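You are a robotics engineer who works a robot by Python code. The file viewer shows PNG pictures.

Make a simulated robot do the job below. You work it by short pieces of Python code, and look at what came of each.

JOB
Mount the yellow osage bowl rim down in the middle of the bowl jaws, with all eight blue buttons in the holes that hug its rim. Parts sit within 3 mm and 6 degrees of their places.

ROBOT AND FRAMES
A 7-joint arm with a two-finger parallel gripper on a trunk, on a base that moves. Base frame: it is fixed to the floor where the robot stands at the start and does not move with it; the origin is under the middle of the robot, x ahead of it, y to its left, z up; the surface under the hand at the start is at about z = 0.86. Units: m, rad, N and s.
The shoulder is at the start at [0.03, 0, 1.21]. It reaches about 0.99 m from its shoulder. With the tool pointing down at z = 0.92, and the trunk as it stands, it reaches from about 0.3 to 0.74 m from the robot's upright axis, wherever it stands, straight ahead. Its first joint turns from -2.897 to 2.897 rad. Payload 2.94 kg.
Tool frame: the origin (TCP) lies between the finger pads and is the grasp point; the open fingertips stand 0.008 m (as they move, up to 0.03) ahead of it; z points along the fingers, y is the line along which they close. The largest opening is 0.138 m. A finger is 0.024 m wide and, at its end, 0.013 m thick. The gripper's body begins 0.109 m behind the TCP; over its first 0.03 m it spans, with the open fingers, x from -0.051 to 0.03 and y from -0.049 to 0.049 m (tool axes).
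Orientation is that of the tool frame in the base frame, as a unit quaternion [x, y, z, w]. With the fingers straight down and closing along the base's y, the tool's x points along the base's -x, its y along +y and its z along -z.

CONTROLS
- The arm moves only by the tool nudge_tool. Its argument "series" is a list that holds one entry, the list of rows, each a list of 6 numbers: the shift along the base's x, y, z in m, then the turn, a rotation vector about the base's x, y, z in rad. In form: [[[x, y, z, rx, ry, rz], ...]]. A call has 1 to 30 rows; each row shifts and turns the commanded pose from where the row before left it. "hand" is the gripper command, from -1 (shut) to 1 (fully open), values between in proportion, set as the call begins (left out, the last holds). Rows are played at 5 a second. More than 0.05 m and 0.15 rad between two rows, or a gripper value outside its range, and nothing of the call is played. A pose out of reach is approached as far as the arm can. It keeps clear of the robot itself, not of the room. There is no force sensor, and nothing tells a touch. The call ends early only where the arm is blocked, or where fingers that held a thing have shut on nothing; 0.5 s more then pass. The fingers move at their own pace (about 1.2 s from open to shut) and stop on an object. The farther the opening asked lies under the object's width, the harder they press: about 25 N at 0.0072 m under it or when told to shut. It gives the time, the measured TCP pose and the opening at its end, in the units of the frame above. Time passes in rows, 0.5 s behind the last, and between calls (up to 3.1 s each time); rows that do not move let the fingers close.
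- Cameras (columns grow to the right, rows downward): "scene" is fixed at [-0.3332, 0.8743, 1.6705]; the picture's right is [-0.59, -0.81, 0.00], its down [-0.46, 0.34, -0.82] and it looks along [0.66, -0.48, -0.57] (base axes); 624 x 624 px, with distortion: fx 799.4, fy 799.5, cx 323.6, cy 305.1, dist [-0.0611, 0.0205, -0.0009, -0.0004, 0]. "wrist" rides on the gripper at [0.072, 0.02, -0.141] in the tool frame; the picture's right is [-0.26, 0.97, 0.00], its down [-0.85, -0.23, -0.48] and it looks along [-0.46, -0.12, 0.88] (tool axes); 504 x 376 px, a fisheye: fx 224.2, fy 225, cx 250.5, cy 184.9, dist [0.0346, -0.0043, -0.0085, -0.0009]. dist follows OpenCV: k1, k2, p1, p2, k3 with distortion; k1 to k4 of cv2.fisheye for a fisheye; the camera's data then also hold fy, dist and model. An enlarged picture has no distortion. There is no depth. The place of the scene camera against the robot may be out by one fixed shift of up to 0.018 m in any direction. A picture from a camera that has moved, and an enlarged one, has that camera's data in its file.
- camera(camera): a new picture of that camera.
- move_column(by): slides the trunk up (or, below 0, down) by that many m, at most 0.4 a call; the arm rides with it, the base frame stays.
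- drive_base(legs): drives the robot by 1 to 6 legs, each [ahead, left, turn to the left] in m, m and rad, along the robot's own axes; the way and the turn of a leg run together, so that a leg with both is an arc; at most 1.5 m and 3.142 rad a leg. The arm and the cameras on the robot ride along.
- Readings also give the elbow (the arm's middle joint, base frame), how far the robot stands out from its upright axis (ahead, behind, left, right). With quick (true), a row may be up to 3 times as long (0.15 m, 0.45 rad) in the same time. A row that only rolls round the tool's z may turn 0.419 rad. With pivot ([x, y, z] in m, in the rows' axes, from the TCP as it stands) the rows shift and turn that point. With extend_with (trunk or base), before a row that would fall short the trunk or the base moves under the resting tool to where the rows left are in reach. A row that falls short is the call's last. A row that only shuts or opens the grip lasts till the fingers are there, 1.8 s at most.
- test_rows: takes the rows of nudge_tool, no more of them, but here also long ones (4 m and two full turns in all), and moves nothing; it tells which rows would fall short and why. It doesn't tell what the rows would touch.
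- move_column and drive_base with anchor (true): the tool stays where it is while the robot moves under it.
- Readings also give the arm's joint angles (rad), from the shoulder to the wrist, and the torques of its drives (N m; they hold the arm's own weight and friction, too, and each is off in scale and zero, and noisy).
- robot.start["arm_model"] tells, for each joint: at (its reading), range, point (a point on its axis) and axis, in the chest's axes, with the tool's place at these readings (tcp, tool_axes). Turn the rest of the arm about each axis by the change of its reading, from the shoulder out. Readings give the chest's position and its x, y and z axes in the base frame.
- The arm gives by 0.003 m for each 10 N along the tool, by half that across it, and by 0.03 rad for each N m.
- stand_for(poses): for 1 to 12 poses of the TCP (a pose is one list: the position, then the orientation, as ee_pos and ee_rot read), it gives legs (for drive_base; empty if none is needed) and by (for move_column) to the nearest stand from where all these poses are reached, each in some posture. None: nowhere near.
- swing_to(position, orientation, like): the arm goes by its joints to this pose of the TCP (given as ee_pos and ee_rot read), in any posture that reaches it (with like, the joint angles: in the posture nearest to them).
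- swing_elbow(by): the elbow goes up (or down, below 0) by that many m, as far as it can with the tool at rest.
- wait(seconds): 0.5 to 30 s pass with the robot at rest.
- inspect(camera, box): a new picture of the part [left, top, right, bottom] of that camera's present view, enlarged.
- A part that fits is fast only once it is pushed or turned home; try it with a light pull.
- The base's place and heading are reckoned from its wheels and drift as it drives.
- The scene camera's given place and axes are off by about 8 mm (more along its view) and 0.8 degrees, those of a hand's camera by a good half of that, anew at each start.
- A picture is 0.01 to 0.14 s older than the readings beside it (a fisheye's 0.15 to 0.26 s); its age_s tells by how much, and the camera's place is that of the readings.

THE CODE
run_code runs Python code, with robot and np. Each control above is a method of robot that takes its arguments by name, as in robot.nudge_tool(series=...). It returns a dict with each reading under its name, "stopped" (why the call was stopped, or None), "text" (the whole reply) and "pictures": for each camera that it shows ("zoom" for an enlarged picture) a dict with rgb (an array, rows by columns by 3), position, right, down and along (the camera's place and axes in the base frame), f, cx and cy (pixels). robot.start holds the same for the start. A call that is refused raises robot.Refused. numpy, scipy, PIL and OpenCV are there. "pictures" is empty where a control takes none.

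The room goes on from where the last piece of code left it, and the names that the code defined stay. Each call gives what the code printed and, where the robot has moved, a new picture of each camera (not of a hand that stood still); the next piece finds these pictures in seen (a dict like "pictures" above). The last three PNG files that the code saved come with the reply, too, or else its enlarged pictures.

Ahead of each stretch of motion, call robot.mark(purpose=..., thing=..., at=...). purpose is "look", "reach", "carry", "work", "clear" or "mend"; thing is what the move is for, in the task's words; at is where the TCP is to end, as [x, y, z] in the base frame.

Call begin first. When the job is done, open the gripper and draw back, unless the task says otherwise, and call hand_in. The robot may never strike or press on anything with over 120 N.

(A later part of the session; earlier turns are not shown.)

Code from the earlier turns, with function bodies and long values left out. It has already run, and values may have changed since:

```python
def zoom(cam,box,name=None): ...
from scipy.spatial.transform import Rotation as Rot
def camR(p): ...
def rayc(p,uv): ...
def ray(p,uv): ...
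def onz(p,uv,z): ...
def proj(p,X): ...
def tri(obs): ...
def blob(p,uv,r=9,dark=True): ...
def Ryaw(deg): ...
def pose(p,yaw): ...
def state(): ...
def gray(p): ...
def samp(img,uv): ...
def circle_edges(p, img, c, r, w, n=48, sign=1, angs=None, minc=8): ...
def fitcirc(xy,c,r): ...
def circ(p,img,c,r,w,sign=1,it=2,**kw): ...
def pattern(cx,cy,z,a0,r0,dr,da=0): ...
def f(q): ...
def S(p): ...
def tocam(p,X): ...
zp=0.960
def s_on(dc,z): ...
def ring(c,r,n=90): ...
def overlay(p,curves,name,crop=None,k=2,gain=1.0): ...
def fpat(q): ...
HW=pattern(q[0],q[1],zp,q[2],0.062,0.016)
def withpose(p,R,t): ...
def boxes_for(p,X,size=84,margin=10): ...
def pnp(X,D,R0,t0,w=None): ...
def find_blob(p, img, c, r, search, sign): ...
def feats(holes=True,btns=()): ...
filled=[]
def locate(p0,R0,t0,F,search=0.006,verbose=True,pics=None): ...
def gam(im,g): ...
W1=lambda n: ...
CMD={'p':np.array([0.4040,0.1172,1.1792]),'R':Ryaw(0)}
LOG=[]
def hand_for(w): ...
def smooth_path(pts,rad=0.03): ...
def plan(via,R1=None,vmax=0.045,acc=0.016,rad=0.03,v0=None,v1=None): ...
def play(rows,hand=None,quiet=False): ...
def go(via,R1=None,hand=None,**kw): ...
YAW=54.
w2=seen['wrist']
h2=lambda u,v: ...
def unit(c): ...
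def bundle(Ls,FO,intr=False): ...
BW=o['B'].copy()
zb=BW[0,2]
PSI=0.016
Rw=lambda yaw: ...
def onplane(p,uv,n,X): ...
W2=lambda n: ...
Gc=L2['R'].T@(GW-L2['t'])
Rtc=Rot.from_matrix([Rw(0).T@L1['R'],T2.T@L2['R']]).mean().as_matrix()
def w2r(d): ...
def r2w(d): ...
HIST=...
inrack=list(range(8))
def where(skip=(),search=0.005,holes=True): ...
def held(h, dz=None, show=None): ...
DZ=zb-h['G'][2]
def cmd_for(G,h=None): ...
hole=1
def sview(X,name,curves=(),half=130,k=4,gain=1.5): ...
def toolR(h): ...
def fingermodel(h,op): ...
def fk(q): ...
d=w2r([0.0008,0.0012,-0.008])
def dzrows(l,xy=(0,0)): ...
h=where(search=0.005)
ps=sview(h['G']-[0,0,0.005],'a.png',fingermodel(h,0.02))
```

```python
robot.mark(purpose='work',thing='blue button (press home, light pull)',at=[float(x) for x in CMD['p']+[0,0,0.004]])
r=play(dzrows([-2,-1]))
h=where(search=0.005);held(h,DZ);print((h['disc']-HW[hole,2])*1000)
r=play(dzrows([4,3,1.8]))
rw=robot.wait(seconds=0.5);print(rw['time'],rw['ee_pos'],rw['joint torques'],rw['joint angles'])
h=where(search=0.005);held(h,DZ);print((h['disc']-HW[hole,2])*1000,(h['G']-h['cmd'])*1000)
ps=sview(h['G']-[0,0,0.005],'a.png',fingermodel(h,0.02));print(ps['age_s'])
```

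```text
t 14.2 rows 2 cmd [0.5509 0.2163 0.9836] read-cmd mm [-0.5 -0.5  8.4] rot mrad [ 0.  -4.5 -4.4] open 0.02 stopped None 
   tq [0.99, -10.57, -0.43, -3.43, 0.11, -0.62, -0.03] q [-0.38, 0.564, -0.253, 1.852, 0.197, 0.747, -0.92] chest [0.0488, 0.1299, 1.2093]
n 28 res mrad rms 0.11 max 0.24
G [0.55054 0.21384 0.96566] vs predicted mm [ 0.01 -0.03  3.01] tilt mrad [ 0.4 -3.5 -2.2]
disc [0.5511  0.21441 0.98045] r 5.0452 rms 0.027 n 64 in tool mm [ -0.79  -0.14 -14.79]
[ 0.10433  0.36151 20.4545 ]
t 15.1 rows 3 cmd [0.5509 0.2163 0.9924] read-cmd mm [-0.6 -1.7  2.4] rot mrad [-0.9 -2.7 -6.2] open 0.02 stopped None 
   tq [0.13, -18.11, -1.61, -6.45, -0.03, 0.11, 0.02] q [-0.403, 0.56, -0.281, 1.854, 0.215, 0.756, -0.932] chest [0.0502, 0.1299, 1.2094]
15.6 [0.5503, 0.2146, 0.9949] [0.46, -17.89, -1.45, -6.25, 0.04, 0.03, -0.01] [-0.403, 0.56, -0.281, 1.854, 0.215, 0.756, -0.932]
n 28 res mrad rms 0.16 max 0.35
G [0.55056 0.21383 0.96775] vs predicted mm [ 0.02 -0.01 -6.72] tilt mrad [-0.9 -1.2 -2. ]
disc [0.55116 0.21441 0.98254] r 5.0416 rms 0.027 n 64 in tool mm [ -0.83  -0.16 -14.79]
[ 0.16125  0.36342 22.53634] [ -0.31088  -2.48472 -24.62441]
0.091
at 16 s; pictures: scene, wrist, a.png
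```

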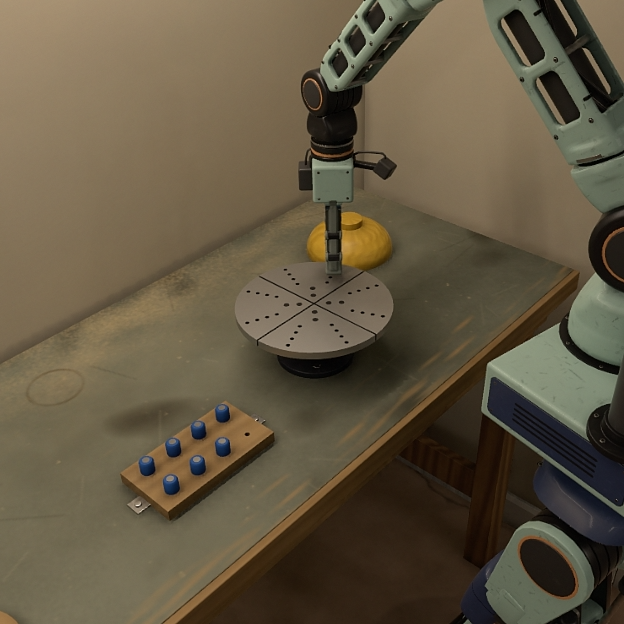

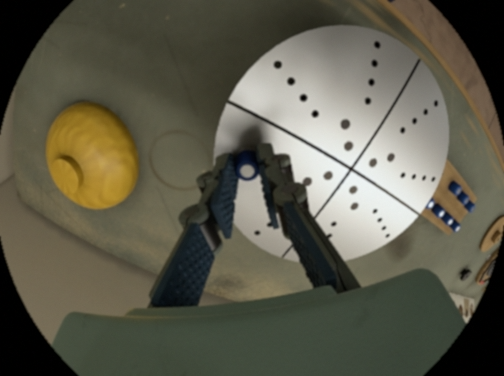

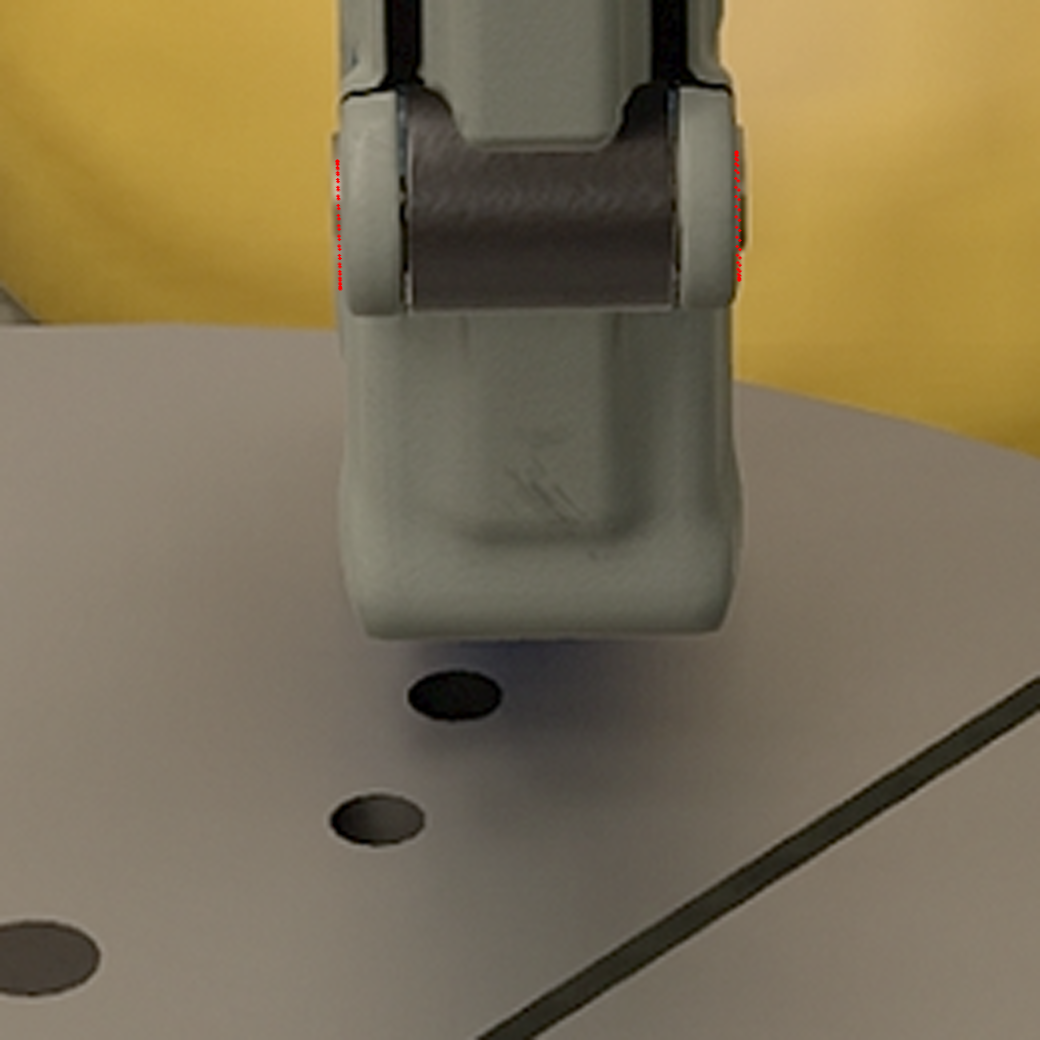

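```python
robot.mark(purpose='work',thing='blue button (lift clear, press home again, light pull)',at=[float(CMD['p'][0]),float(CMD['p'][1]),0.991])
r=play(dzrows([5,6,3,-3,-6,-6,-5,-4,-3,0]))
h=where(search=0.012);held(h,DZ);print((h['disc']-HW[hole,2])*1000)
zn=h['G'][2]+0.02462;up=(zn+0.0008-CMD['p'][2])*1000;print(up)
r=play(dzrows([up*0.5,up*0.35,up*0.15]))
rw=robot.wait(seconds=0.5);print(rw['time'],rw['ee_pos'],rw['joint torques'],rw['joint angles'])
h=where(search=0.012);held(h,DZ);print((h['disc']-HW[hole,2])*1000,(h['G']-h['cmd'])*1000)
ps=sview(h['G']-[0,0,0.005],'a.png',fingermodel(h,0.02),k=2)
```

```text
t 17.7 rows 10 cmd [0.5509 0.2163 0.9794] read-cmd mm [-0.3 -1.5 12.4] rot mrad [-1.7 -5.4 -6.2] open 0.02 stopped None 
   tq [-0.01, -6.58, 0.17, -1.72, 0.25, -1.15, 0.03] q [-0.394, 0.571, -0.272, 1.848, 0.213, 0.749, -0.93] chest [0.0479, 0.129, 1.211]
n 14 res mrad rms 0.09 max 0.14
G [0.55062 0.21384 0.96563] vs predicted mm [ 0.06  0.01 10.88] tilt mrad [-0.8 -3.3 -2.6]
disc [0.5512  0.21445 0.98042] r 5.0448 rms 0.029 n 64 in tool mm [ -0.83  -0.13 -14.79]
[ 0.20472  0.39689 20.41749]
11.676736990417712
t 18.4 rows 3 cmd [0.5509 0.2163 0.991 ] read-cmd mm [-0.2 -1.5  0.9] rot mrad [ 0.   0.  -4.4] open 0.02 stopped None 
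   tq [0.21, -18.34, -1.42, -5.81, -0.03, 0.04, 0.04] q [-0.396, 0.562, -0.272, 1.854, 0.209, 0.752, -0.929] chest [0.0508, 0.131, 1.2107]
18.9 [0.5509, 0.2159, 0.9931] [0.13, -18.38, -1.72, -6.34, -0.05, 0.09, 0.04] [-0.396, 0.562, -0.272, 1.854, 0.209, 0.752, -0.929]
n 13 res mrad rms 0.18 max 0.33
G [0.55061 0.21379 0.96562] vs predicted mm [ -0.01  -0.05 -11.69] tilt mrad [-0.9 -1.8 -2.1]
disc [0.55122 0.2144  0.98041] r 5.0426 rms 0.029 n 64 in tool mm [ -0.85  -0.16 -14.79]
[ 0.22189  0.34757 20.40609] [ -0.26326  -2.51938 -25.43139]
at 19 s; pictures: scene, wrist, a.png
```

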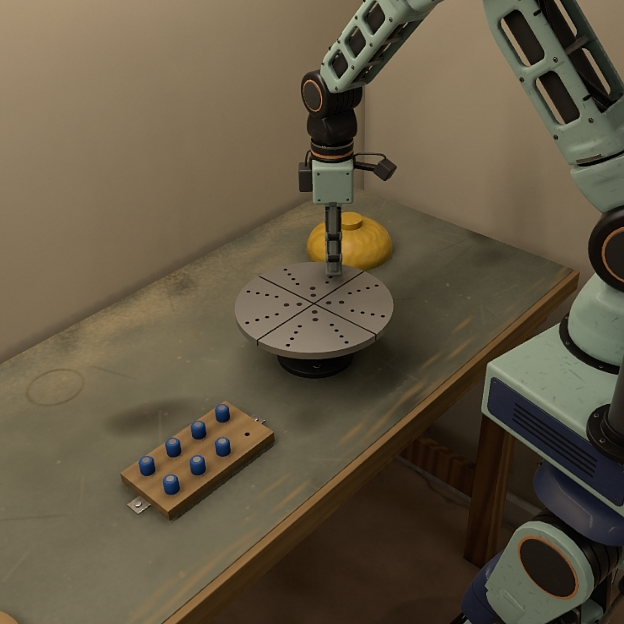

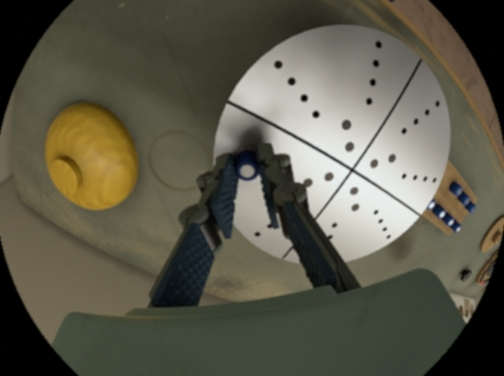

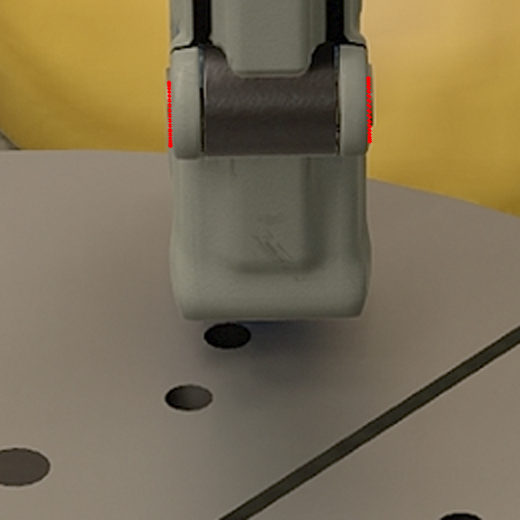

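```python
r=play(dzrows([0.8]))
rw=robot.wait(seconds=0.5);print(rw['time'],rw['ee_pos'],rw['joint torques'],rw['joint angles'])
h=where(search=0.004);held(h,DZ);print((h['disc']-HW[hole,2])*1000,(h['G']-h['cmd'])*1000)
ps=sview(h['G']-[0,0,0.005],'a.png',fingermodel(h,0.02),k=2)
```

```text
t 19.2 rows 1 cmd [0.5509 0.2163 0.9918] read-cmd mm [ 0.1 -0.4  1.8] rot mrad [ 0.   0.  -4.4] open 0.02 stopped None 
   tq [0.45, -18.19, -1.44, -6.22, 0.03, 0.05, -0.01] q [-0.396, 0.56, -0.272, 1.854, 0.209, 0.752, -0.929] chest [0.0509, 0.131, 1.2111]
19.7 [0.551, 0.2159, 0.9936] [0.48, -17.88, -1.44, -6.15, 0.03, 0.02, -0.01] [-0.396, 0.56, -0.272, 1.854, 0.209, 0.752, -0.929]
n 28 res mrad rms 0.14 max 0.37
G [0.55063 0.21378 0.96672] vs predicted mm [ 0.02 -0.01  0.31] tilt mrad [-1.  -1.2 -2. ]
disc [0.55125 0.21439 0.98151] r 5.0426 rms 0.028 n 64 in tool mm [ -0.85  -0.16 -14.79]
[ 0.25168  0.33927 21.51165] [ -0.24311  -2.52908 -25.12584]
at 20 s; pictures: scene, wrist, a.png
```

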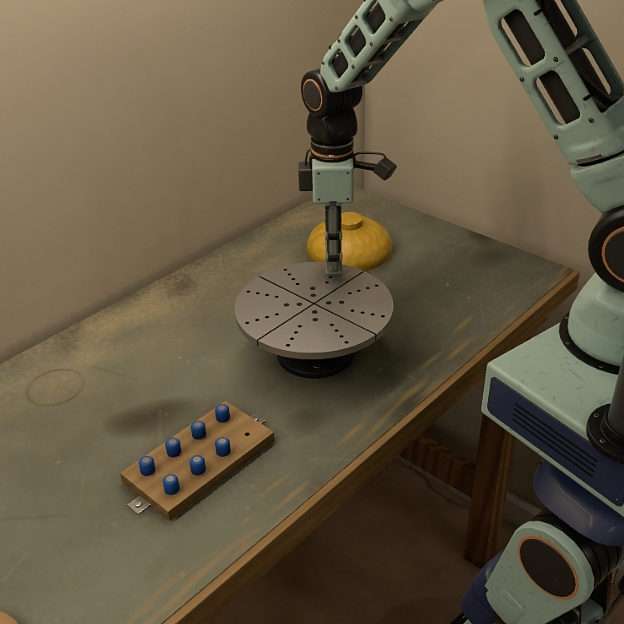

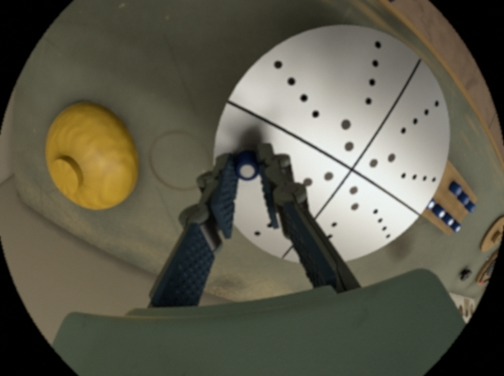

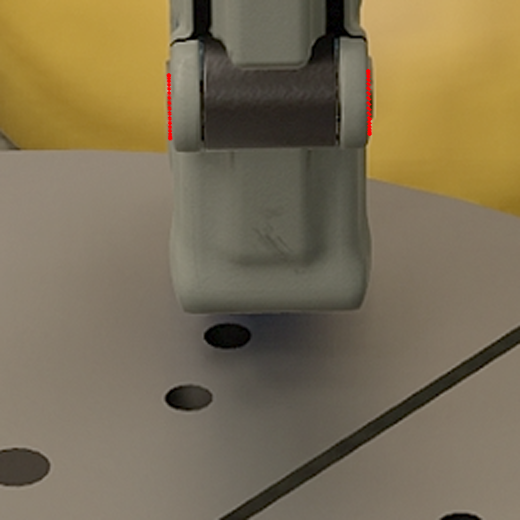

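```python
PS2=0.011
def map_cmd(G):
    G=np.array(G);d=G[:2]-[0.5504,0.2136]
    return G-np.array([-0.0005-PS2*d[1],-0.0027+PS2*d[0],-0.025])
def w2r(d): return Rot.from_euler('z',-PS2).apply(d)
def r2w(d): return Rot.from_euler('z',PS2).apply(d)
def where(skip=(),search=0.005,holes=True):
    Rt=(Rot.from_euler('z',PSI)*CMD['R']).as_matrix();R0=Rt@Rtc
    G0=2*CMD['p']-map_cmd(CMD['p']);t0=G0-R0@Gc
    F=[f for f in feats(holes,inrack) if f[0] not in skip and f[0][0]!='t']
    L=locate(w2,R0,t0,F,search=search);L.pop('pics')
    G=L['t']+L['R']@Gc
    tilt=Rot.from_matrix(L['R']@R0.T).as_rotvec()
    HIST.append(dict(cmd=CMD['p'].copy(),Rc=CMD['R'],G=G,L=L,r=LOG[-1][2],tilt=tilt))
    print('G',G,'vs predicted mm',((G-G0)*1000).round(2),'tilt mrad',(tilt*1000).round(1))
    return HIST[-1]
fl=lambda v:[float(x) for x in v]
def release(hole):
    robot.mark(purpose='clear',thing='blue button',at=fl(CMD['p']))
    r=play([[0]*6],hand=hand_for(0.04));filled.append(hole);return r
def reach(k):
    pe=map_cmd(np.r_[BW[k,:2],0.8855]);p0=CMD['p'].copy();zc=1.012+0.025
    robot.mark(purpose='reach',thing='blue button',at=fl(pe))
    r=go([[p0[0],p0[1],zc],[pe[0],pe[1],zc],pe],rad=[0.028,0.085],v0=0.014,v1=0.009)
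    h=where();print('G-button mm',((h['G']-BW[k])*1000).round(2));return h
inrack.remove(0)
robot.mark(purpose='work',thing='blue button (seat it)',at=fl(CMD['p']-[0,0,0.0025]))
r=play(dzrows([-2.5]))
r=release(1)
assert r['opening']>0.033
h=reach(4)
ps=sview(HW[1,2]+[0,0,0.01],'a.png',[ring(HW[1,2]+[0,0,0.0204],0.005,40),ring(HW[1,2],0.01,40)],half=100,k=4)
```

```text
t 20.1 rows 1 cmd [0.5509 0.2163 0.9893] read-cmd mm [-0.9 -1.1  2. ] rot mrad [-2.7  0.9 -4.4] open 0.02 stopped None 
   tq [0.12, -16.75, -0.7, -6.34, 0.25, -0.52, -0.04] q [-0.396, 0.565, -0.272, 1.85, 0.208, 0.754, -0.927] chest [0.0506, 0.1308, 1.2112]
t 20.9 rows 1 cmd [0.5509 0.2163 0.9893] read-cmd mm [ 0.4 -0.1  1.7] rot mrad [-2.7  0.9 -4.4] open 0.0398 stopped None 
   tq [0.53, -18.3, -1.41, -6.02, 0.02, 0.04, -0.02] q [-0.396, 0.567, -0.271, 1.852, 0.209, 0.75, -0.927] chest [0.0509, 0.131, 1.2111]
t 24.1 rows 14 cmd [0.4409 0.4996 0.9105] read-cmd mm [ 0.8 -1.3  0.6] rot mrad [-2.7  0.9 -4.4] open 0.0398 stopped None 
   tq [1.01, -19.97, -1.02, -5.74, 0.06, -0.01, -0.04] q [-0.927, 0.787, -0.173, 1.712, 0.197, 0.661, -0.291] chest [0.0508, 0.1309, 1.211]
n 16 res mrad rms 0.19 max 0.35
G [0.43671 0.49558 0.88726] vs predicted mm [-0.51 -0.1   1.76] tilt mrad [-3.5  0.5 -1.5]
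G-button mm [ -0.56  -0.06 -13.17]
at 24 s; pictures: scene, wrist, a.png
```

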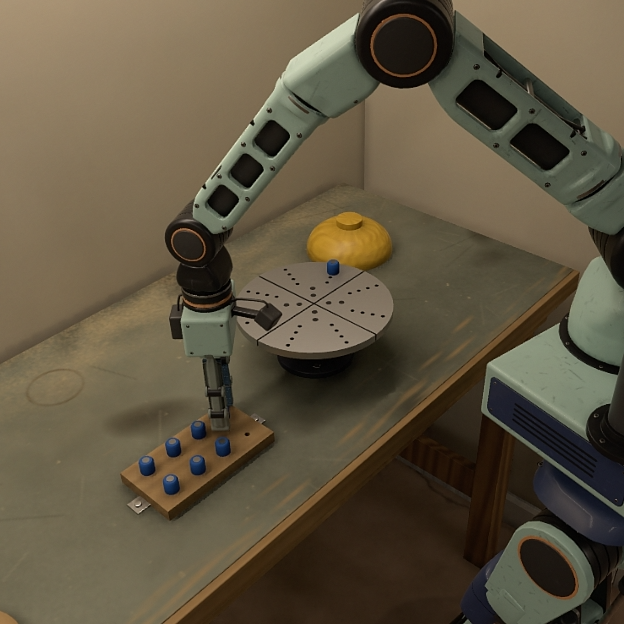

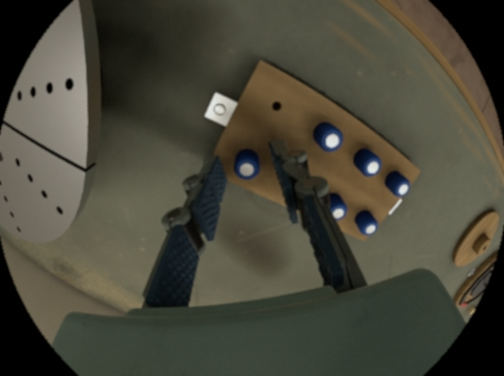

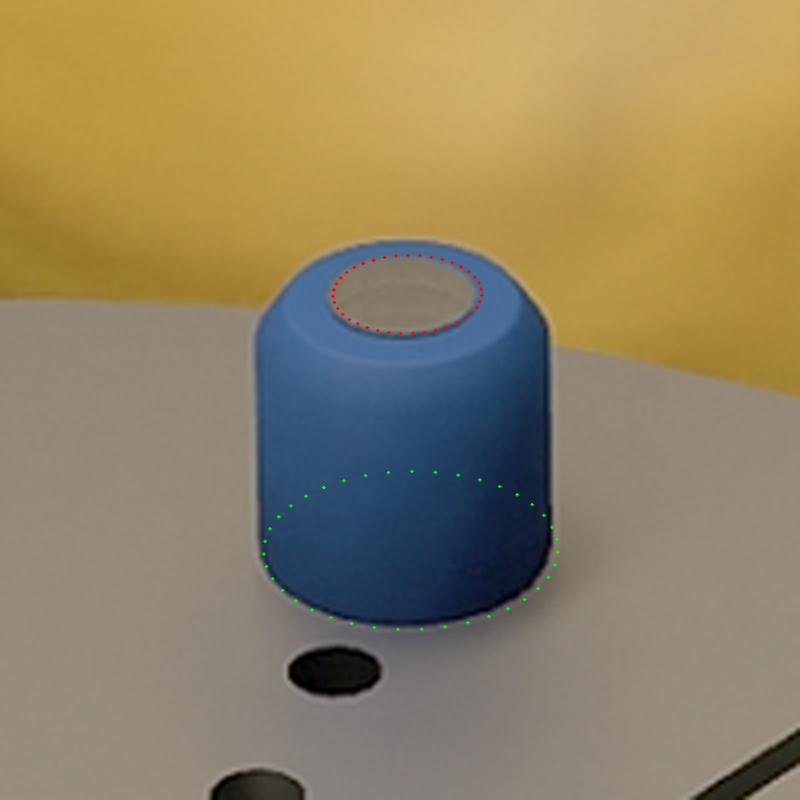

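```python
ZD=zp+0.02042
ST={}
def grip_carry(k,hole):
    r=play([[0]*6],hand=-1)
    assert 0.017<r['opening']<0.022 and not r['stopped']
    inrack.remove(k)
    h=where();dz=zb-h['G'][2];held(h,dz);print('disc moved mm',((h['disc']-BW[k])*1000).round(2))
    ST.update(dz=dz,hole=hole,tool=(h['disc']-h['G'])@Rw(YAW))
    Gseat=np.r_[HW[hole,2,:2],ZD]+h['G']-h['disc']
    pe=map_cmd(Gseat+[0,0,0.019]);p0=CMD['p'].copy();zc=1.025+0.025
    robot.mark(purpose='carry',thing='blue button',at=fl(map_cmd(Gseat)))
    r=go([[p0[0],p0[1],zc],[pe[0],pe[1],zc],pe],rad=[0.085,0.035],v0=0.009,v1=0.009)
    assert 0.017<r['opening']<0.022 and not r['stopped']
    robot.wait(seconds=0.5)
    h=where();held(h,dz);e=h['disc']-np.r_[HW[hole,2,:2],ZD]
    ST['e']=e;ST['slip']=np.linalg.norm((h['disc']-h['G'])@Rw(YAW)-ST['tool'])
    print('to seat mm',(e*1000).round(2),'slip mm',round(ST['slip']*1000,2))
    sview(h['G']-[0,0,0.015],'a.png',[h['disc']-np.outer(np.arange(0.02,0.045,0.002),[0,0,1])],half=80,k=4)
    return h
h=grip_carry(4,0)
```

```text
t 24.9 rows 1 cmd [0.4409 0.4996 0.9105] read-cmd mm [ 0.8 -1.4  0.4] rot mrad [-2.7  0.9 -4.4] open 0.0198 stopped None 
   tq [0.36, -20.63, -1.29, -5.58, 0.01, 0.08, 0.01] q [-0.927, 0.787, -0.173, 1.712, 0.197, 0.661, -0.291] chest [0.0508, 0.131, 1.211]
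n 15 res mrad rms 0.15 max 0.31
G [0.43664 0.49574 0.88562] vs predicted mm [-0.59  0.06  0.12] tilt mrad [-1.7 -0.6 -1.5]
disc [0.43697 0.49586 0.90043] r 5.0469 rms 0.027 n 64 in tool mm [ -0.28  -0.2  -14.81]
disc moved mm [-0.31  0.22  0.  ]
t 28.1 rows 14 cmd [0.5907 0.2768 1.0096] read-cmd mm [-0.1 -1.6  1. ] rot mrad [-2.7  0.9 -4.4] open 0.0198 stopped None 
   tq [0.38, -19.43, -1.37, -6.59, 0.07, -0.03, 0.01] q [-0.466, 0.648, -0.258, 1.632, 0.197, 0.888, -0.805] chest [0.0501, 0.1309, 1.2104]
n 23 res mrad rms 0.12 max 0.26
G [0.5898  0.27543 0.98447] vs predicted mm [ 0.33  0.91 -0.14] tilt mrad [-1.8  0.4 -2.1]
disc [0.59016 0.27555 0.99928] r 5.0455 rms 0.028 n 64 in tool mm [ -0.3   -0.22 -14.81]
to seat mm [ 0.34  0.93 18.86] slip mm 0.03
at 29 s; pictures: scene, wrist, a.png
```

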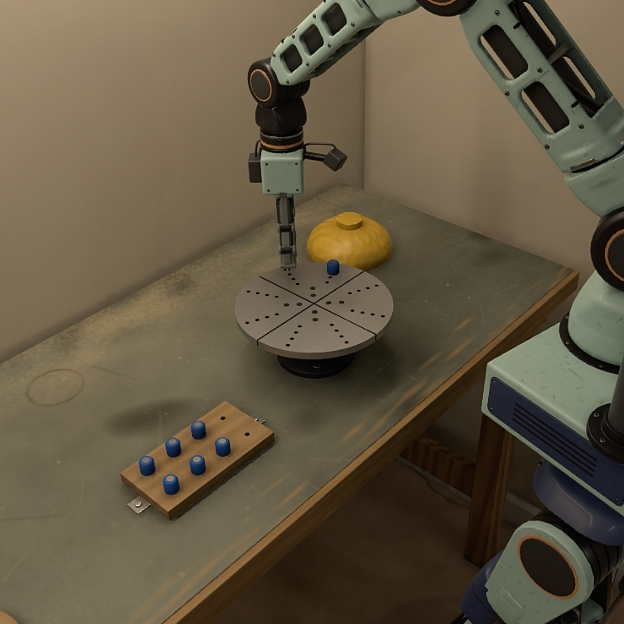

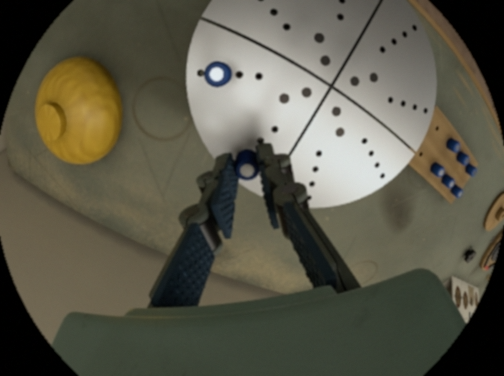

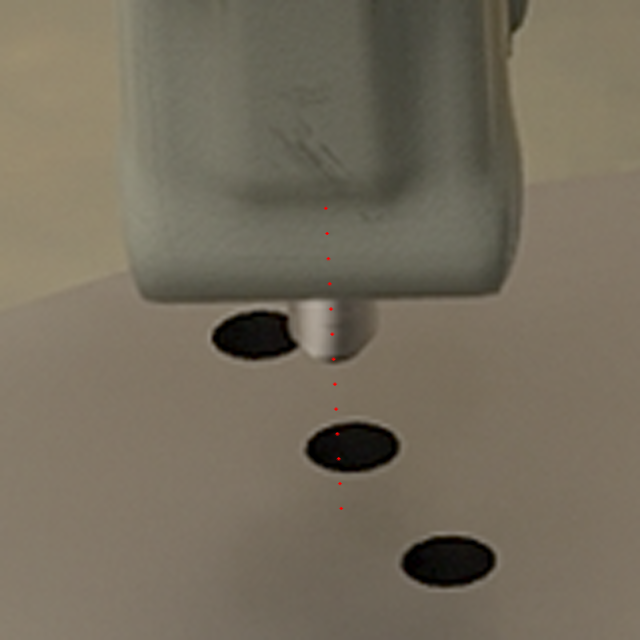

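```python
def insert():
    e=ST['e'];assert np.linalg.norm(e[:2])<0.003 and ST['slip']<0.0005 and 0.016<e[2]<0.022
    d=w2r(-e);rest=e[2]*1000+2.5-7
    R=dzrows([-2.5,-4.5,-rest*0.42,-rest*0.36,-rest*0.22],d[:2])
    r=play(R)
    h=where();held(h,ST['dz']);e=h['disc']-np.r_[HW[ST['hole'],2,:2],ZD]
    slip=np.linalg.norm((h['disc']-h['G'])@Rw(YAW)-ST['tool'])
    print('seated? mm',(e*1000).round(2),'slip',round(slip*1000,2))
    return abs(e[2])<0.0012 and np.linalg.norm(e[:2])<0.001 and slip<0.0005 and not r['stopped']
def check(hole,name='b.png'):
    return sview(HW[hole,2]+[0,0,0.01],name,[ring(HW[hole,2]+[0,0,0.0204],0.005,40),ring(HW[hole,2],0.01,40)],half=70,k=3)
if insert():
    r=release(0);assert r['opening']>0.033
    h=reach(1);check(0)
```

```text
t 29.8 rows 5 cmd [0.5903 0.2758 0.9882] read-cmd mm [0.2 0.2 2.7] rot mrad [-1.8 -0.9 -4.4] open 0.0198 stopped None 
   tq [0.58, -16.97, -1.06, -5.21, 0.07, -0.16, 0.0] q [-0.459, 0.677, -0.248, 1.644, 0.204, 0.845, -0.812] chest [0.0501, 0.1314, 1.2095]
n 20 res mrad rms 0.22 max 0.45
G [0.58926 0.27438 0.96836] vs predicted mm [0.13 0.79 5.11] tilt mrad [-1.8  0.6 -2.6]
disc [0.58963 0.2745  0.98317] r 5.0456 rms 0.028 n 64 in tool mm [ -0.31  -0.23 -14.81]
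seated? mm [-0.2  -0.12  2.75] slip 0.04
at 30 s; pictures: scene, wrist, 266_zoom.png, 267_zoom.png, 268_zoom.png
```

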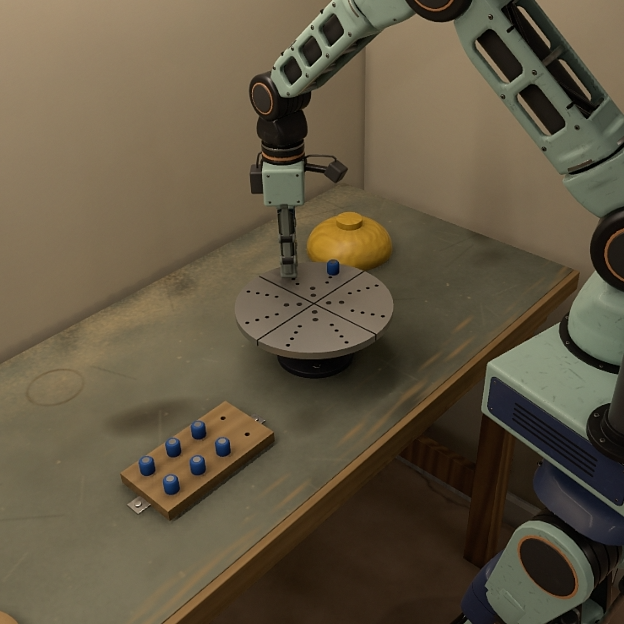

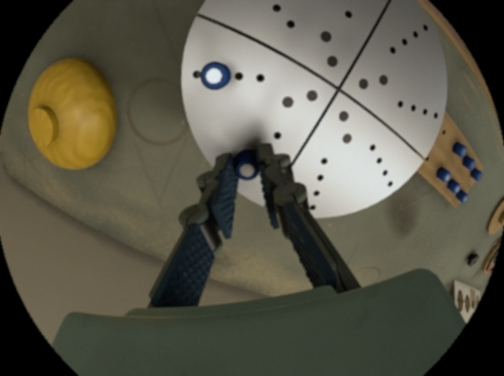

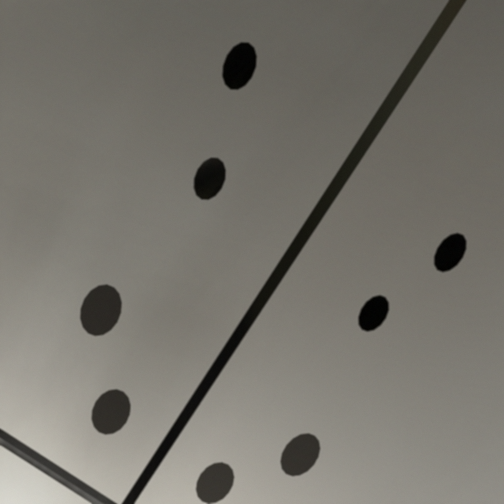

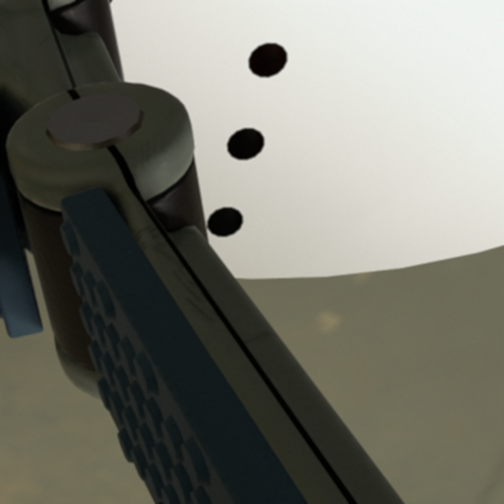

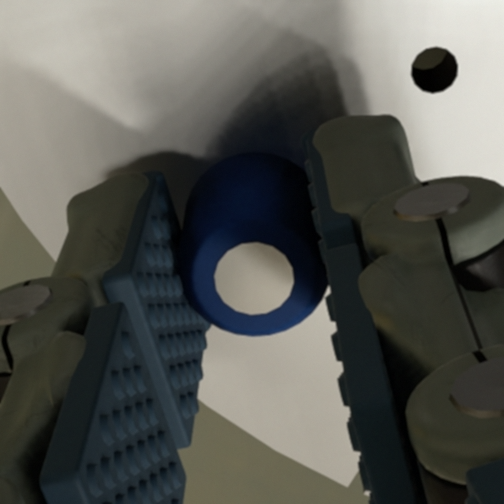

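```python
def insert():
    e=ST['e'];assert np.linalg.norm(e[:2])<0.003 and ST['slip']<0.0005 and 0.016<e[2]<0.022
    d=w2r(-e);rest=e[2]*1000+3-7
    R=dzrows([-2.5,-4.5,-rest*0.45,-rest*0.36,-rest*0.19],d[:2])
    r=play(R)
    h=where();held(h,ST['dz']);e=h['disc']-np.r_[HW[ST['hole'],2,:2],ZD]
    slip=np.linalg.norm((h['disc']-h['G'])@Rw(YAW)-ST['tool'])
    print('seated? mm',(e*1000).round(2),'slip',round(slip*1000,2))
    return e[2]<0.0045 and r['ee_pos'][2]-CMD['p'][2]<0.006 and np.linalg.norm(e[:2])<0.001 and slip<0.0005 and not r['stopped']
r=release(0);assert r['opening']>0.033
h=reach(1);_=check(0)
```

```text
t 30.6 rows 1 cmd [0.5903 0.2758 0.9882] read-cmd mm [0.3 0.6 1.9] rot mrad [-1.8 -0.9 -4.4] open 0.0401 stopped None 
   tq [0.55, -19.94, -1.41, -6.27, 0.05, -0.04, -0.03] q [-0.459, 0.677, -0.248, 1.648, 0.204, 0.838, -0.812] chest [0.0506, 0.1316, 1.2094]
t 34.0 rows 15 cmd [0.3827 0.5334 0.9105] read-cmd mm [ 0.9 -0.8  1.9] rot mrad [-1.8 -0.9 -4.4] open 0.0392 stopped None 
   tq [0.45, -20.42, -1.33, -5.15, 0.11, -0.04, -0.04] q [-1.054, 0.763, -0.166, 1.763, 0.187, 0.63, -0.155] chest [0.0506, 0.1316, 1.2092]
n 6 res mrad rms 0.16 max 0.26
G [0.37807 0.52852 0.88704] vs predicted mm [-0.64 -0.37  1.54] tilt mrad [-3.3 -2.1 -1.1]
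G-button mm [ -0.69  -0.33 -13.39]
at 34 s; pictures: scene, wrist, b.png
```

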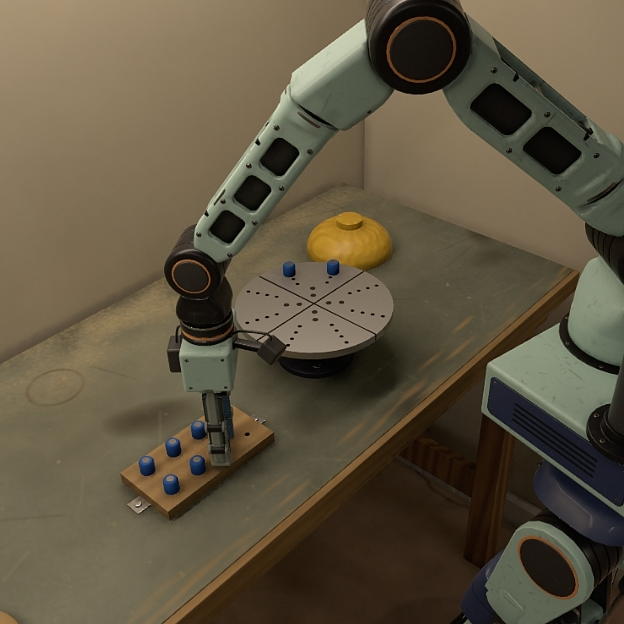

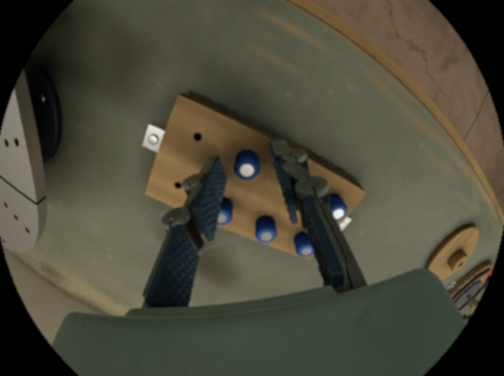

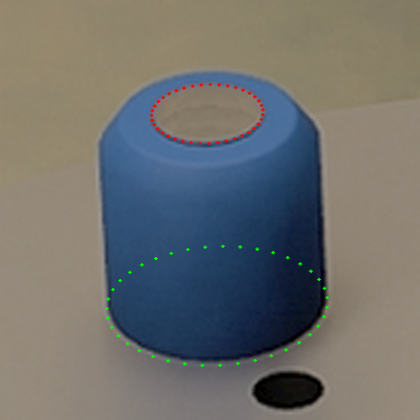

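```python
ZR=zb-0.02042
p=sview(np.r_[BW[0,:2],ZR],None);oo=circ(p,p['rgb'][...,0].astype(float),np.r_[BW[0,:2],ZR],0.0033,0.0016);print(oo,BW[0])
RH=oo[1]
_feats=feats
def feats2(holes=True,btns=()):
    F=_feats(holes,btns)
    for k in emptied: F.append((('r',k),np.r_[BW[k,:2],ZR],RH,1))
    return F
emptied=[0,4]
def where(skip=(),search=0.005,holes=True):
    Rt=(Rot.from_euler('z',PSI)*CMD['R']).as_matrix();R0=Rot.from_rotvec([-0.0018,-0.0005,-0.0018]).as_matrix()@Rt@Rtc
    G0=2*CMD['p']-map_cmd(CMD['p']);t0=G0-R0@Gc
    F=[f for f in feats2(holes,inrack) if f[0] not in skip and (f[0][0]!='t' or G0[1]>0.45) and (f[0][0]!='r' or G0[1]>0.45)]
    try:
        L=locate(w2,R0,t0,F,search=search);L.pop('pics')
        assert len(L['names'])>=4
    except Exception as ex_:
        print('few features, predicted pose used');L=dict(R=R0,t=t0,names=[])
    G=L['t']+L['R']@Gc
    tilt=Rot.from_matrix(L['R']@R0.T).as_rotvec()
    HIST.append(dict(cmd=CMD['p'].copy(),Rc=CMD['R'],G=G,L=L,r=LOG[-1][2],tilt=tilt))
    print('G',G,'vs predicted mm',((G-G0)*1000).round(2),'tilt mrad',(tilt*1000).round(1))
    return HIST[-1]
h=grip_carry(1,2);emptied.append(1)
```

```text
(array([0.38831, 0.4849 , 0.88001]), np.float64(0.0037444325594222336), 0.020810928647365414, 48) [0.38837 0.48485 0.90043]
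t 34.7 rows 1 cmd [0.3827 0.5334 0.9105] read-cmd mm [ 0.9 -0.8  1.8] rot mrad [-1.8 -0.9 -4.4] open 0.0198 stopped None 
   tq [0.41, -20.17, -1.21, -5.5, 0.01, 0.06, 0.0] q [-1.054, 0.763, -0.166, 1.763, 0.187, 0.63, -0.155] chest [0.0506, 0.1316, 1.2091]
n 7 res mrad rms 0.24 max 0.40
G [0.37817 0.52884 0.88564] vs predicted mm [-0.55 -0.05  0.14] tilt mrad [ 0.1 -2.9  0.5]
disc [0.37856 0.52911 0.90043] r 5.0482 rms 0.027 n 64 in tool mm [ -0.45  -0.17 -14.79]
disc moved mm [-0.2   0.26  0.  ]
t 38.2 rows 16 cmd [0.4807 0.2019 1.0096] read-cmd mm [-0.1  0.   1.8] rot mrad [-0.9  1.8 -4.4] open 0.0198 stopped None 
   tq [0.85, -15.23, -1.02, -5.97, 0.11, 0.01, -0.05] q [-0.489, 0.387, -0.361, 2.096, 0.209, 0.691, -0.949] chest [0.0508, 0.1301, 1.2088]
n 23 res mrad rms 0.13 max 0.22
G [0.48118 0.19884 0.98472] vs predicted mm [0.9  0.43 0.09] tilt mrad [1.6 0.4 0.6]
disc [0.48165 0.19909 0.99951] r 5.0465 rms 0.028 n 64 in tool mm [ -0.47  -0.23 -14.79]
to seat mm [ 0.93  0.42 19.09] slip mm 0.07
at 39 s; pictures: scene, wrist, a.png
```

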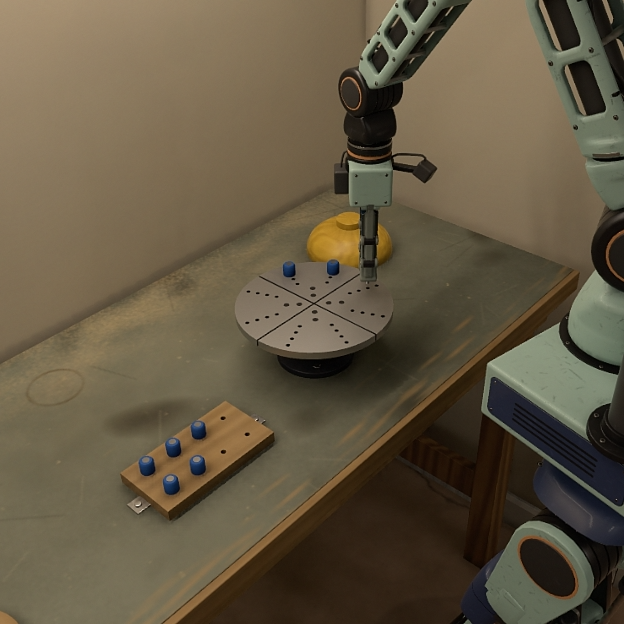

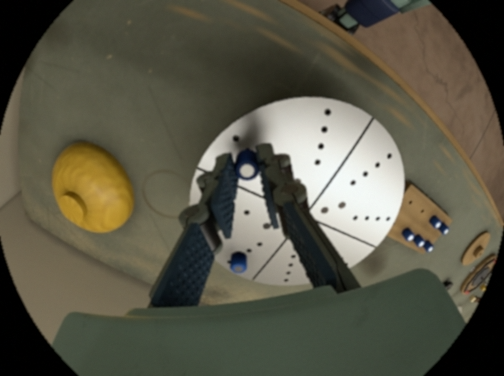

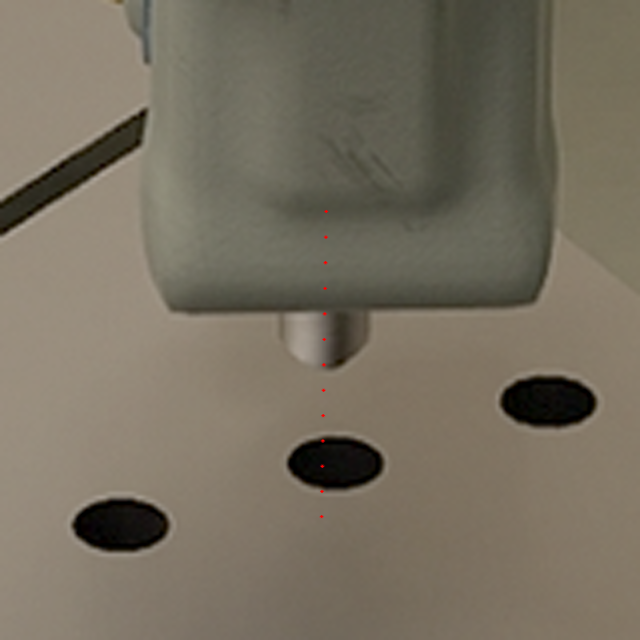

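```python
def cycle(k,hole):
    prev=ST['hole']
    if not insert(): print('NOT SEATED');return
    r=release(prev);assert r['opening']>0.033
    h=reach(k)
    if np.linalg.norm((h['G']-BW[k])[:2])>0.0016: print('off centre');check(prev);return
    check(prev)
    h=grip_carry(k,hole);emptied.append(k)
cycle(5,7)
```

```text
t 40.0 rows 5 cmd [0.4797 0.2015 0.9875] read-cmd mm [ 1.2 -0.1  4.3] rot mrad [ 0.9 -1.8 -4.4] open 0.0198 stopped None 
   tq [0.6, -11.18, -1.09, -4.22, -0.07, -0.12, 0.03] q [-0.469, 0.428, -0.34, 2.11, 0.232, 0.639, -0.967] chest [0.05, 0.1297, 1.2094]
n 23 res mrad rms 0.19 max 0.44
G [0.48033 0.19875 0.96536] vs predicted mm [0.97 0.76 2.83] tilt mrad [ 2.1 -0.5 -0.7]
disc [0.48077 0.199   0.98015] r 5.0490 rms 0.028 n 64 in tool mm [ -0.46  -0.22 -14.79]
seated? mm [ 0.06  0.33 -0.27] slip 0.05
t 40.8 rows 1 cmd [0.4797 0.2015 0.9875] read-cmd mm [ 0.1 -0.3  1. ] rot mrad [ 0.9 -1.8 -4.4] open 0.0395 stopped None 
   tq [0.96, -14.35, -1.09, -5.05, 0.12, -0.01, -0.04] q [-0.468, 0.431, -0.337, 2.112, 0.236, 0.63, -0.97] chest [0.0496, 0.1297, 1.2094]
t 44.3 rows 15 cmd [0.4317 0.5436 0.9105] read-cmd mm [0.3 0.1 1. ] rot mrad [ 0.9 -1.8 -4.4] open 0.0395 stopped None 
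   tq [0.52, -21.44, -1.45, -5.76, 0.1, -0.04, -0.04] q [-1.007, 0.841, -0.197, 1.602, 0.22, 0.719, -0.23] chest [0.0494, 0.1296, 1.2097]
n 8 res mrad rms 0.15 max 0.25
G [0.42669 0.54024 0.88608] vs predicted mm [-0.88  0.67  0.58] tilt mrad [ 0.7 -0.1 -0.2]
G-button mm [ -0.92   0.72 -14.35]
t 45.0 rows 1 cmd [0.4317 0.5436 0.9105] read-cmd mm [0.6 0.  1. ] rot mrad [ 0.9 -1.8 -4.4] open 0.0198 stopped None 
   tq [0.93, -21.39, -1.3, -6.2, 0.05, 0.13, -0.06] q [-1.007, 0.841, -0.197, 1.602, 0.22, 0.719, -0.23] chest [0.0495, 0.1297, 1.2096]
n 8 res mrad rms 0.22 max 0.35
G [0.42696 0.54026 0.88545] vs predicted mm [-0.61  0.69 -0.05] tilt mrad [ 1.4 -2.2 -0.3]
disc [0.42702 0.54012 0.90043] r 5.0596 rms 0.028 n 64 in tool mm [  0.07  -0.13 -14.98]
disc moved mm [-0.59  0.61  0.  ]
t 48.3 rows 14 cmd [0.5763 0.3475 1.0094] read-cmd mm [ 1.2 -0.1  1.6] rot mrad [ 0.9 -1.8 -4.4] open 0.0198 stopped None 
   tq [0.39, -20.33, -1.61, -6.91, 0.0, 0.02, 0.0] q [-0.597, 0.67, -0.26, 1.588, 0.202, 0.908, -0.672] chest [0.0495, 0.1296, 1.2094]
n 14 res mrad rms 0.15 max 0.41
G [0.57456 0.34585 0.98459] vs predicted mm [0.19 0.8  0.15] tilt mrad [ 1.9 -1.4 -0.5]
disc [0.57465 0.34572 0.99957] r 5.0539 rms 0.029 n 64 in tool mm [  0.05  -0.16 -14.98]
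to seat mm [ 0.2   0.82 19.15] slip mm 0.03
at 49 s; pictures: scene, wrist, b.png, a.png
```

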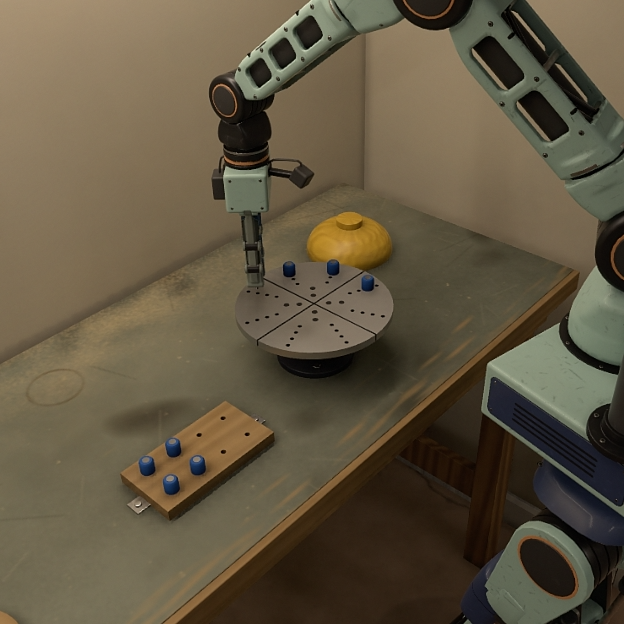

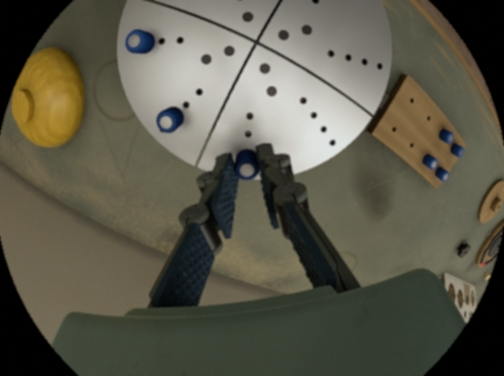

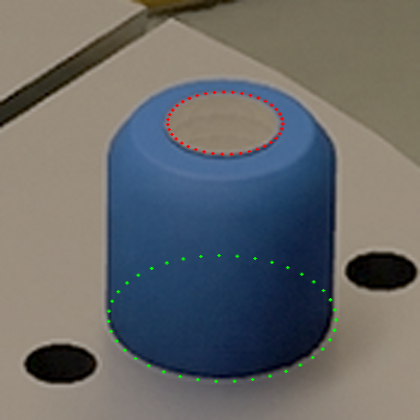

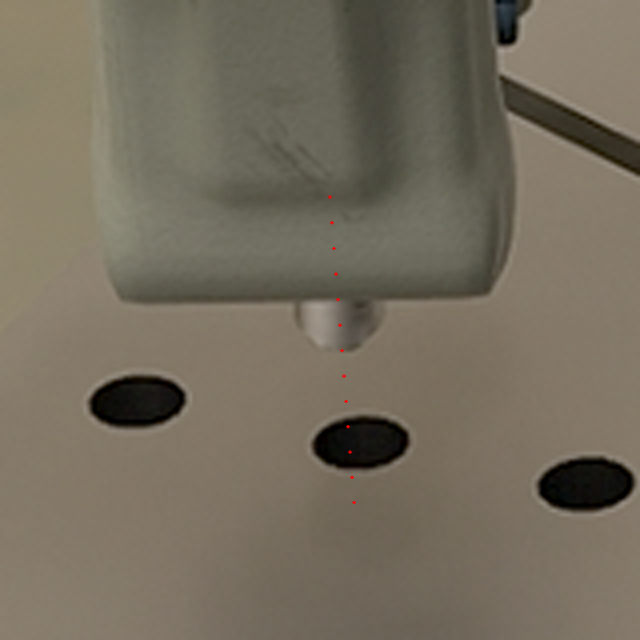

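```python
def map_cmd(G):
    G=np.array(G);d=G[:2]-[0.5504,0.2136]
    return G-np.array([0.0001-0.0148*d[1],-0.0020+0.014*d[0],-0.02495])
cycle(2,3)
```

```text
t 50.0 rows 5 cmd [0.5761 0.3467 0.9873] read-cmd mm [ 0.3 -1.4  2.7] rot mrad [ 0.9 -1.8 -4.4] open 0.0198 stopped None 
   tq [0.74, -16.51, -1.22, -5.41, -0.01, -0.1, 0.0] q [-0.588, 0.7, -0.248, 1.6, 0.209, 0.866, -0.679] chest [0.0492, 0.1297, 1.2105]
n 15 res mrad rms 0.13 max 0.25
G [0.57415 0.34506 0.96512] vs predicted mm [-0.1   0.05  2.78] tilt mrad [ 1.8 -1.  -0.8]
disc [0.57426 0.34493 0.9801 ] r 5.0565 rms 0.028 n 64 in tool mm [  0.05  -0.16 -14.98]
seated? mm [-0.2   0.03 -0.32] slip 0.04
t 50.8 rows 1 cmd [0.5761 0.3467 0.9873] read-cmd mm [-0.2 -0.4  0.8] rot mrad [ 0.9 -1.8 -4.4] open 0.0396 stopped None 
   tq [0.28, -21.18, -1.64, -6.5, 0.0, 0.0, 0.0] q [-0.586, 0.703, -0.248, 1.604, 0.209, 0.859, -0.679] chest [0.0499, 0.1297, 1.2099]
t 54.0 rows 14 cmd [0.3744 0.5774 0.9104] read-cmd mm [ 0.2 -1.   1.1] rot mrad [ 0.9 -1.8 -4.4] open 0.0396 stopped None 
   tq [0.0, -21.42, -1.07, -5.56, 0.1, -0.01, 0.02] q [-1.127, 0.824, -0.19, 1.637, 0.215, 0.698, -0.106] chest [0.0499, 0.1296, 1.2103]
n 6 res mrad rms 0.20 max 0.33
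G [0.36826 0.57267 0.88737] vs predicted mm [-0.83 -0.22  1.87] tilt mrad [0.1 0.2 0.3]
G-button mm [ -0.89  -0.15 -13.06]
t 54.8 rows 1 cmd [0.3744 0.5774 0.9104] read-cmd mm [-0.1 -0.9  1. ] rot mrad [ 0.9 -1.8 -4.4] open 0.0198 stopped None 
   tq [0.39, -21.21, -1.45, -5.9, 0.02, 0.06, 0.01] q [-1.127, 0.824, -0.19, 1.639, 0.215, 0.698, -0.106] chest [0.0498, 0.1297, 1.2103]
n 5 res mrad rms 0.18 max 0.30
G [0.36852 0.57239 0.88528] vs predicted mm [-0.57 -0.5  -0.22] tilt mrad [ 1.8 -2.3 -0.1]
disc [0.36907 0.57292 0.90043] r 5.0581 rms 0.025 n 64 in tool mm [ -0.75  -0.14 -15.15]
disc moved mm [-0.08  0.1  -0.  ]
t 58.3 rows 16 cmd [0.4198 0.2408 1.0092] read-cmd mm [ 0.5 -1.5 -0.6] rot mrad [ 0.9 -1.8 -4.4] open 0.0198 stopped None 
   tq [0.33, -13.05, -0.84, -5.49, 0.0, 0.02, 0.01] q [-0.651, 0.283, -0.374, 2.262, 0.175, 0.621, -0.789] chest [0.05, 0.1297, 1.2099]
n 11 res mrad rms 0.07 max 0.18
G [0.4201  0.23633 0.98378] vs predicted mm [ 0.56 -0.64 -0.49] tilt mrad [ 2.9 -2.5 -0.8]
disc [0.42069 0.23684 0.99893] r 5.0586 rms 0.027 n 64 in tool mm [ -0.76  -0.19 -15.15]
to seat mm [ 0.54 -0.66 18.51] slip mm 0.04
at 59 s; pictures: scene, wrist, b.png, a.png
```

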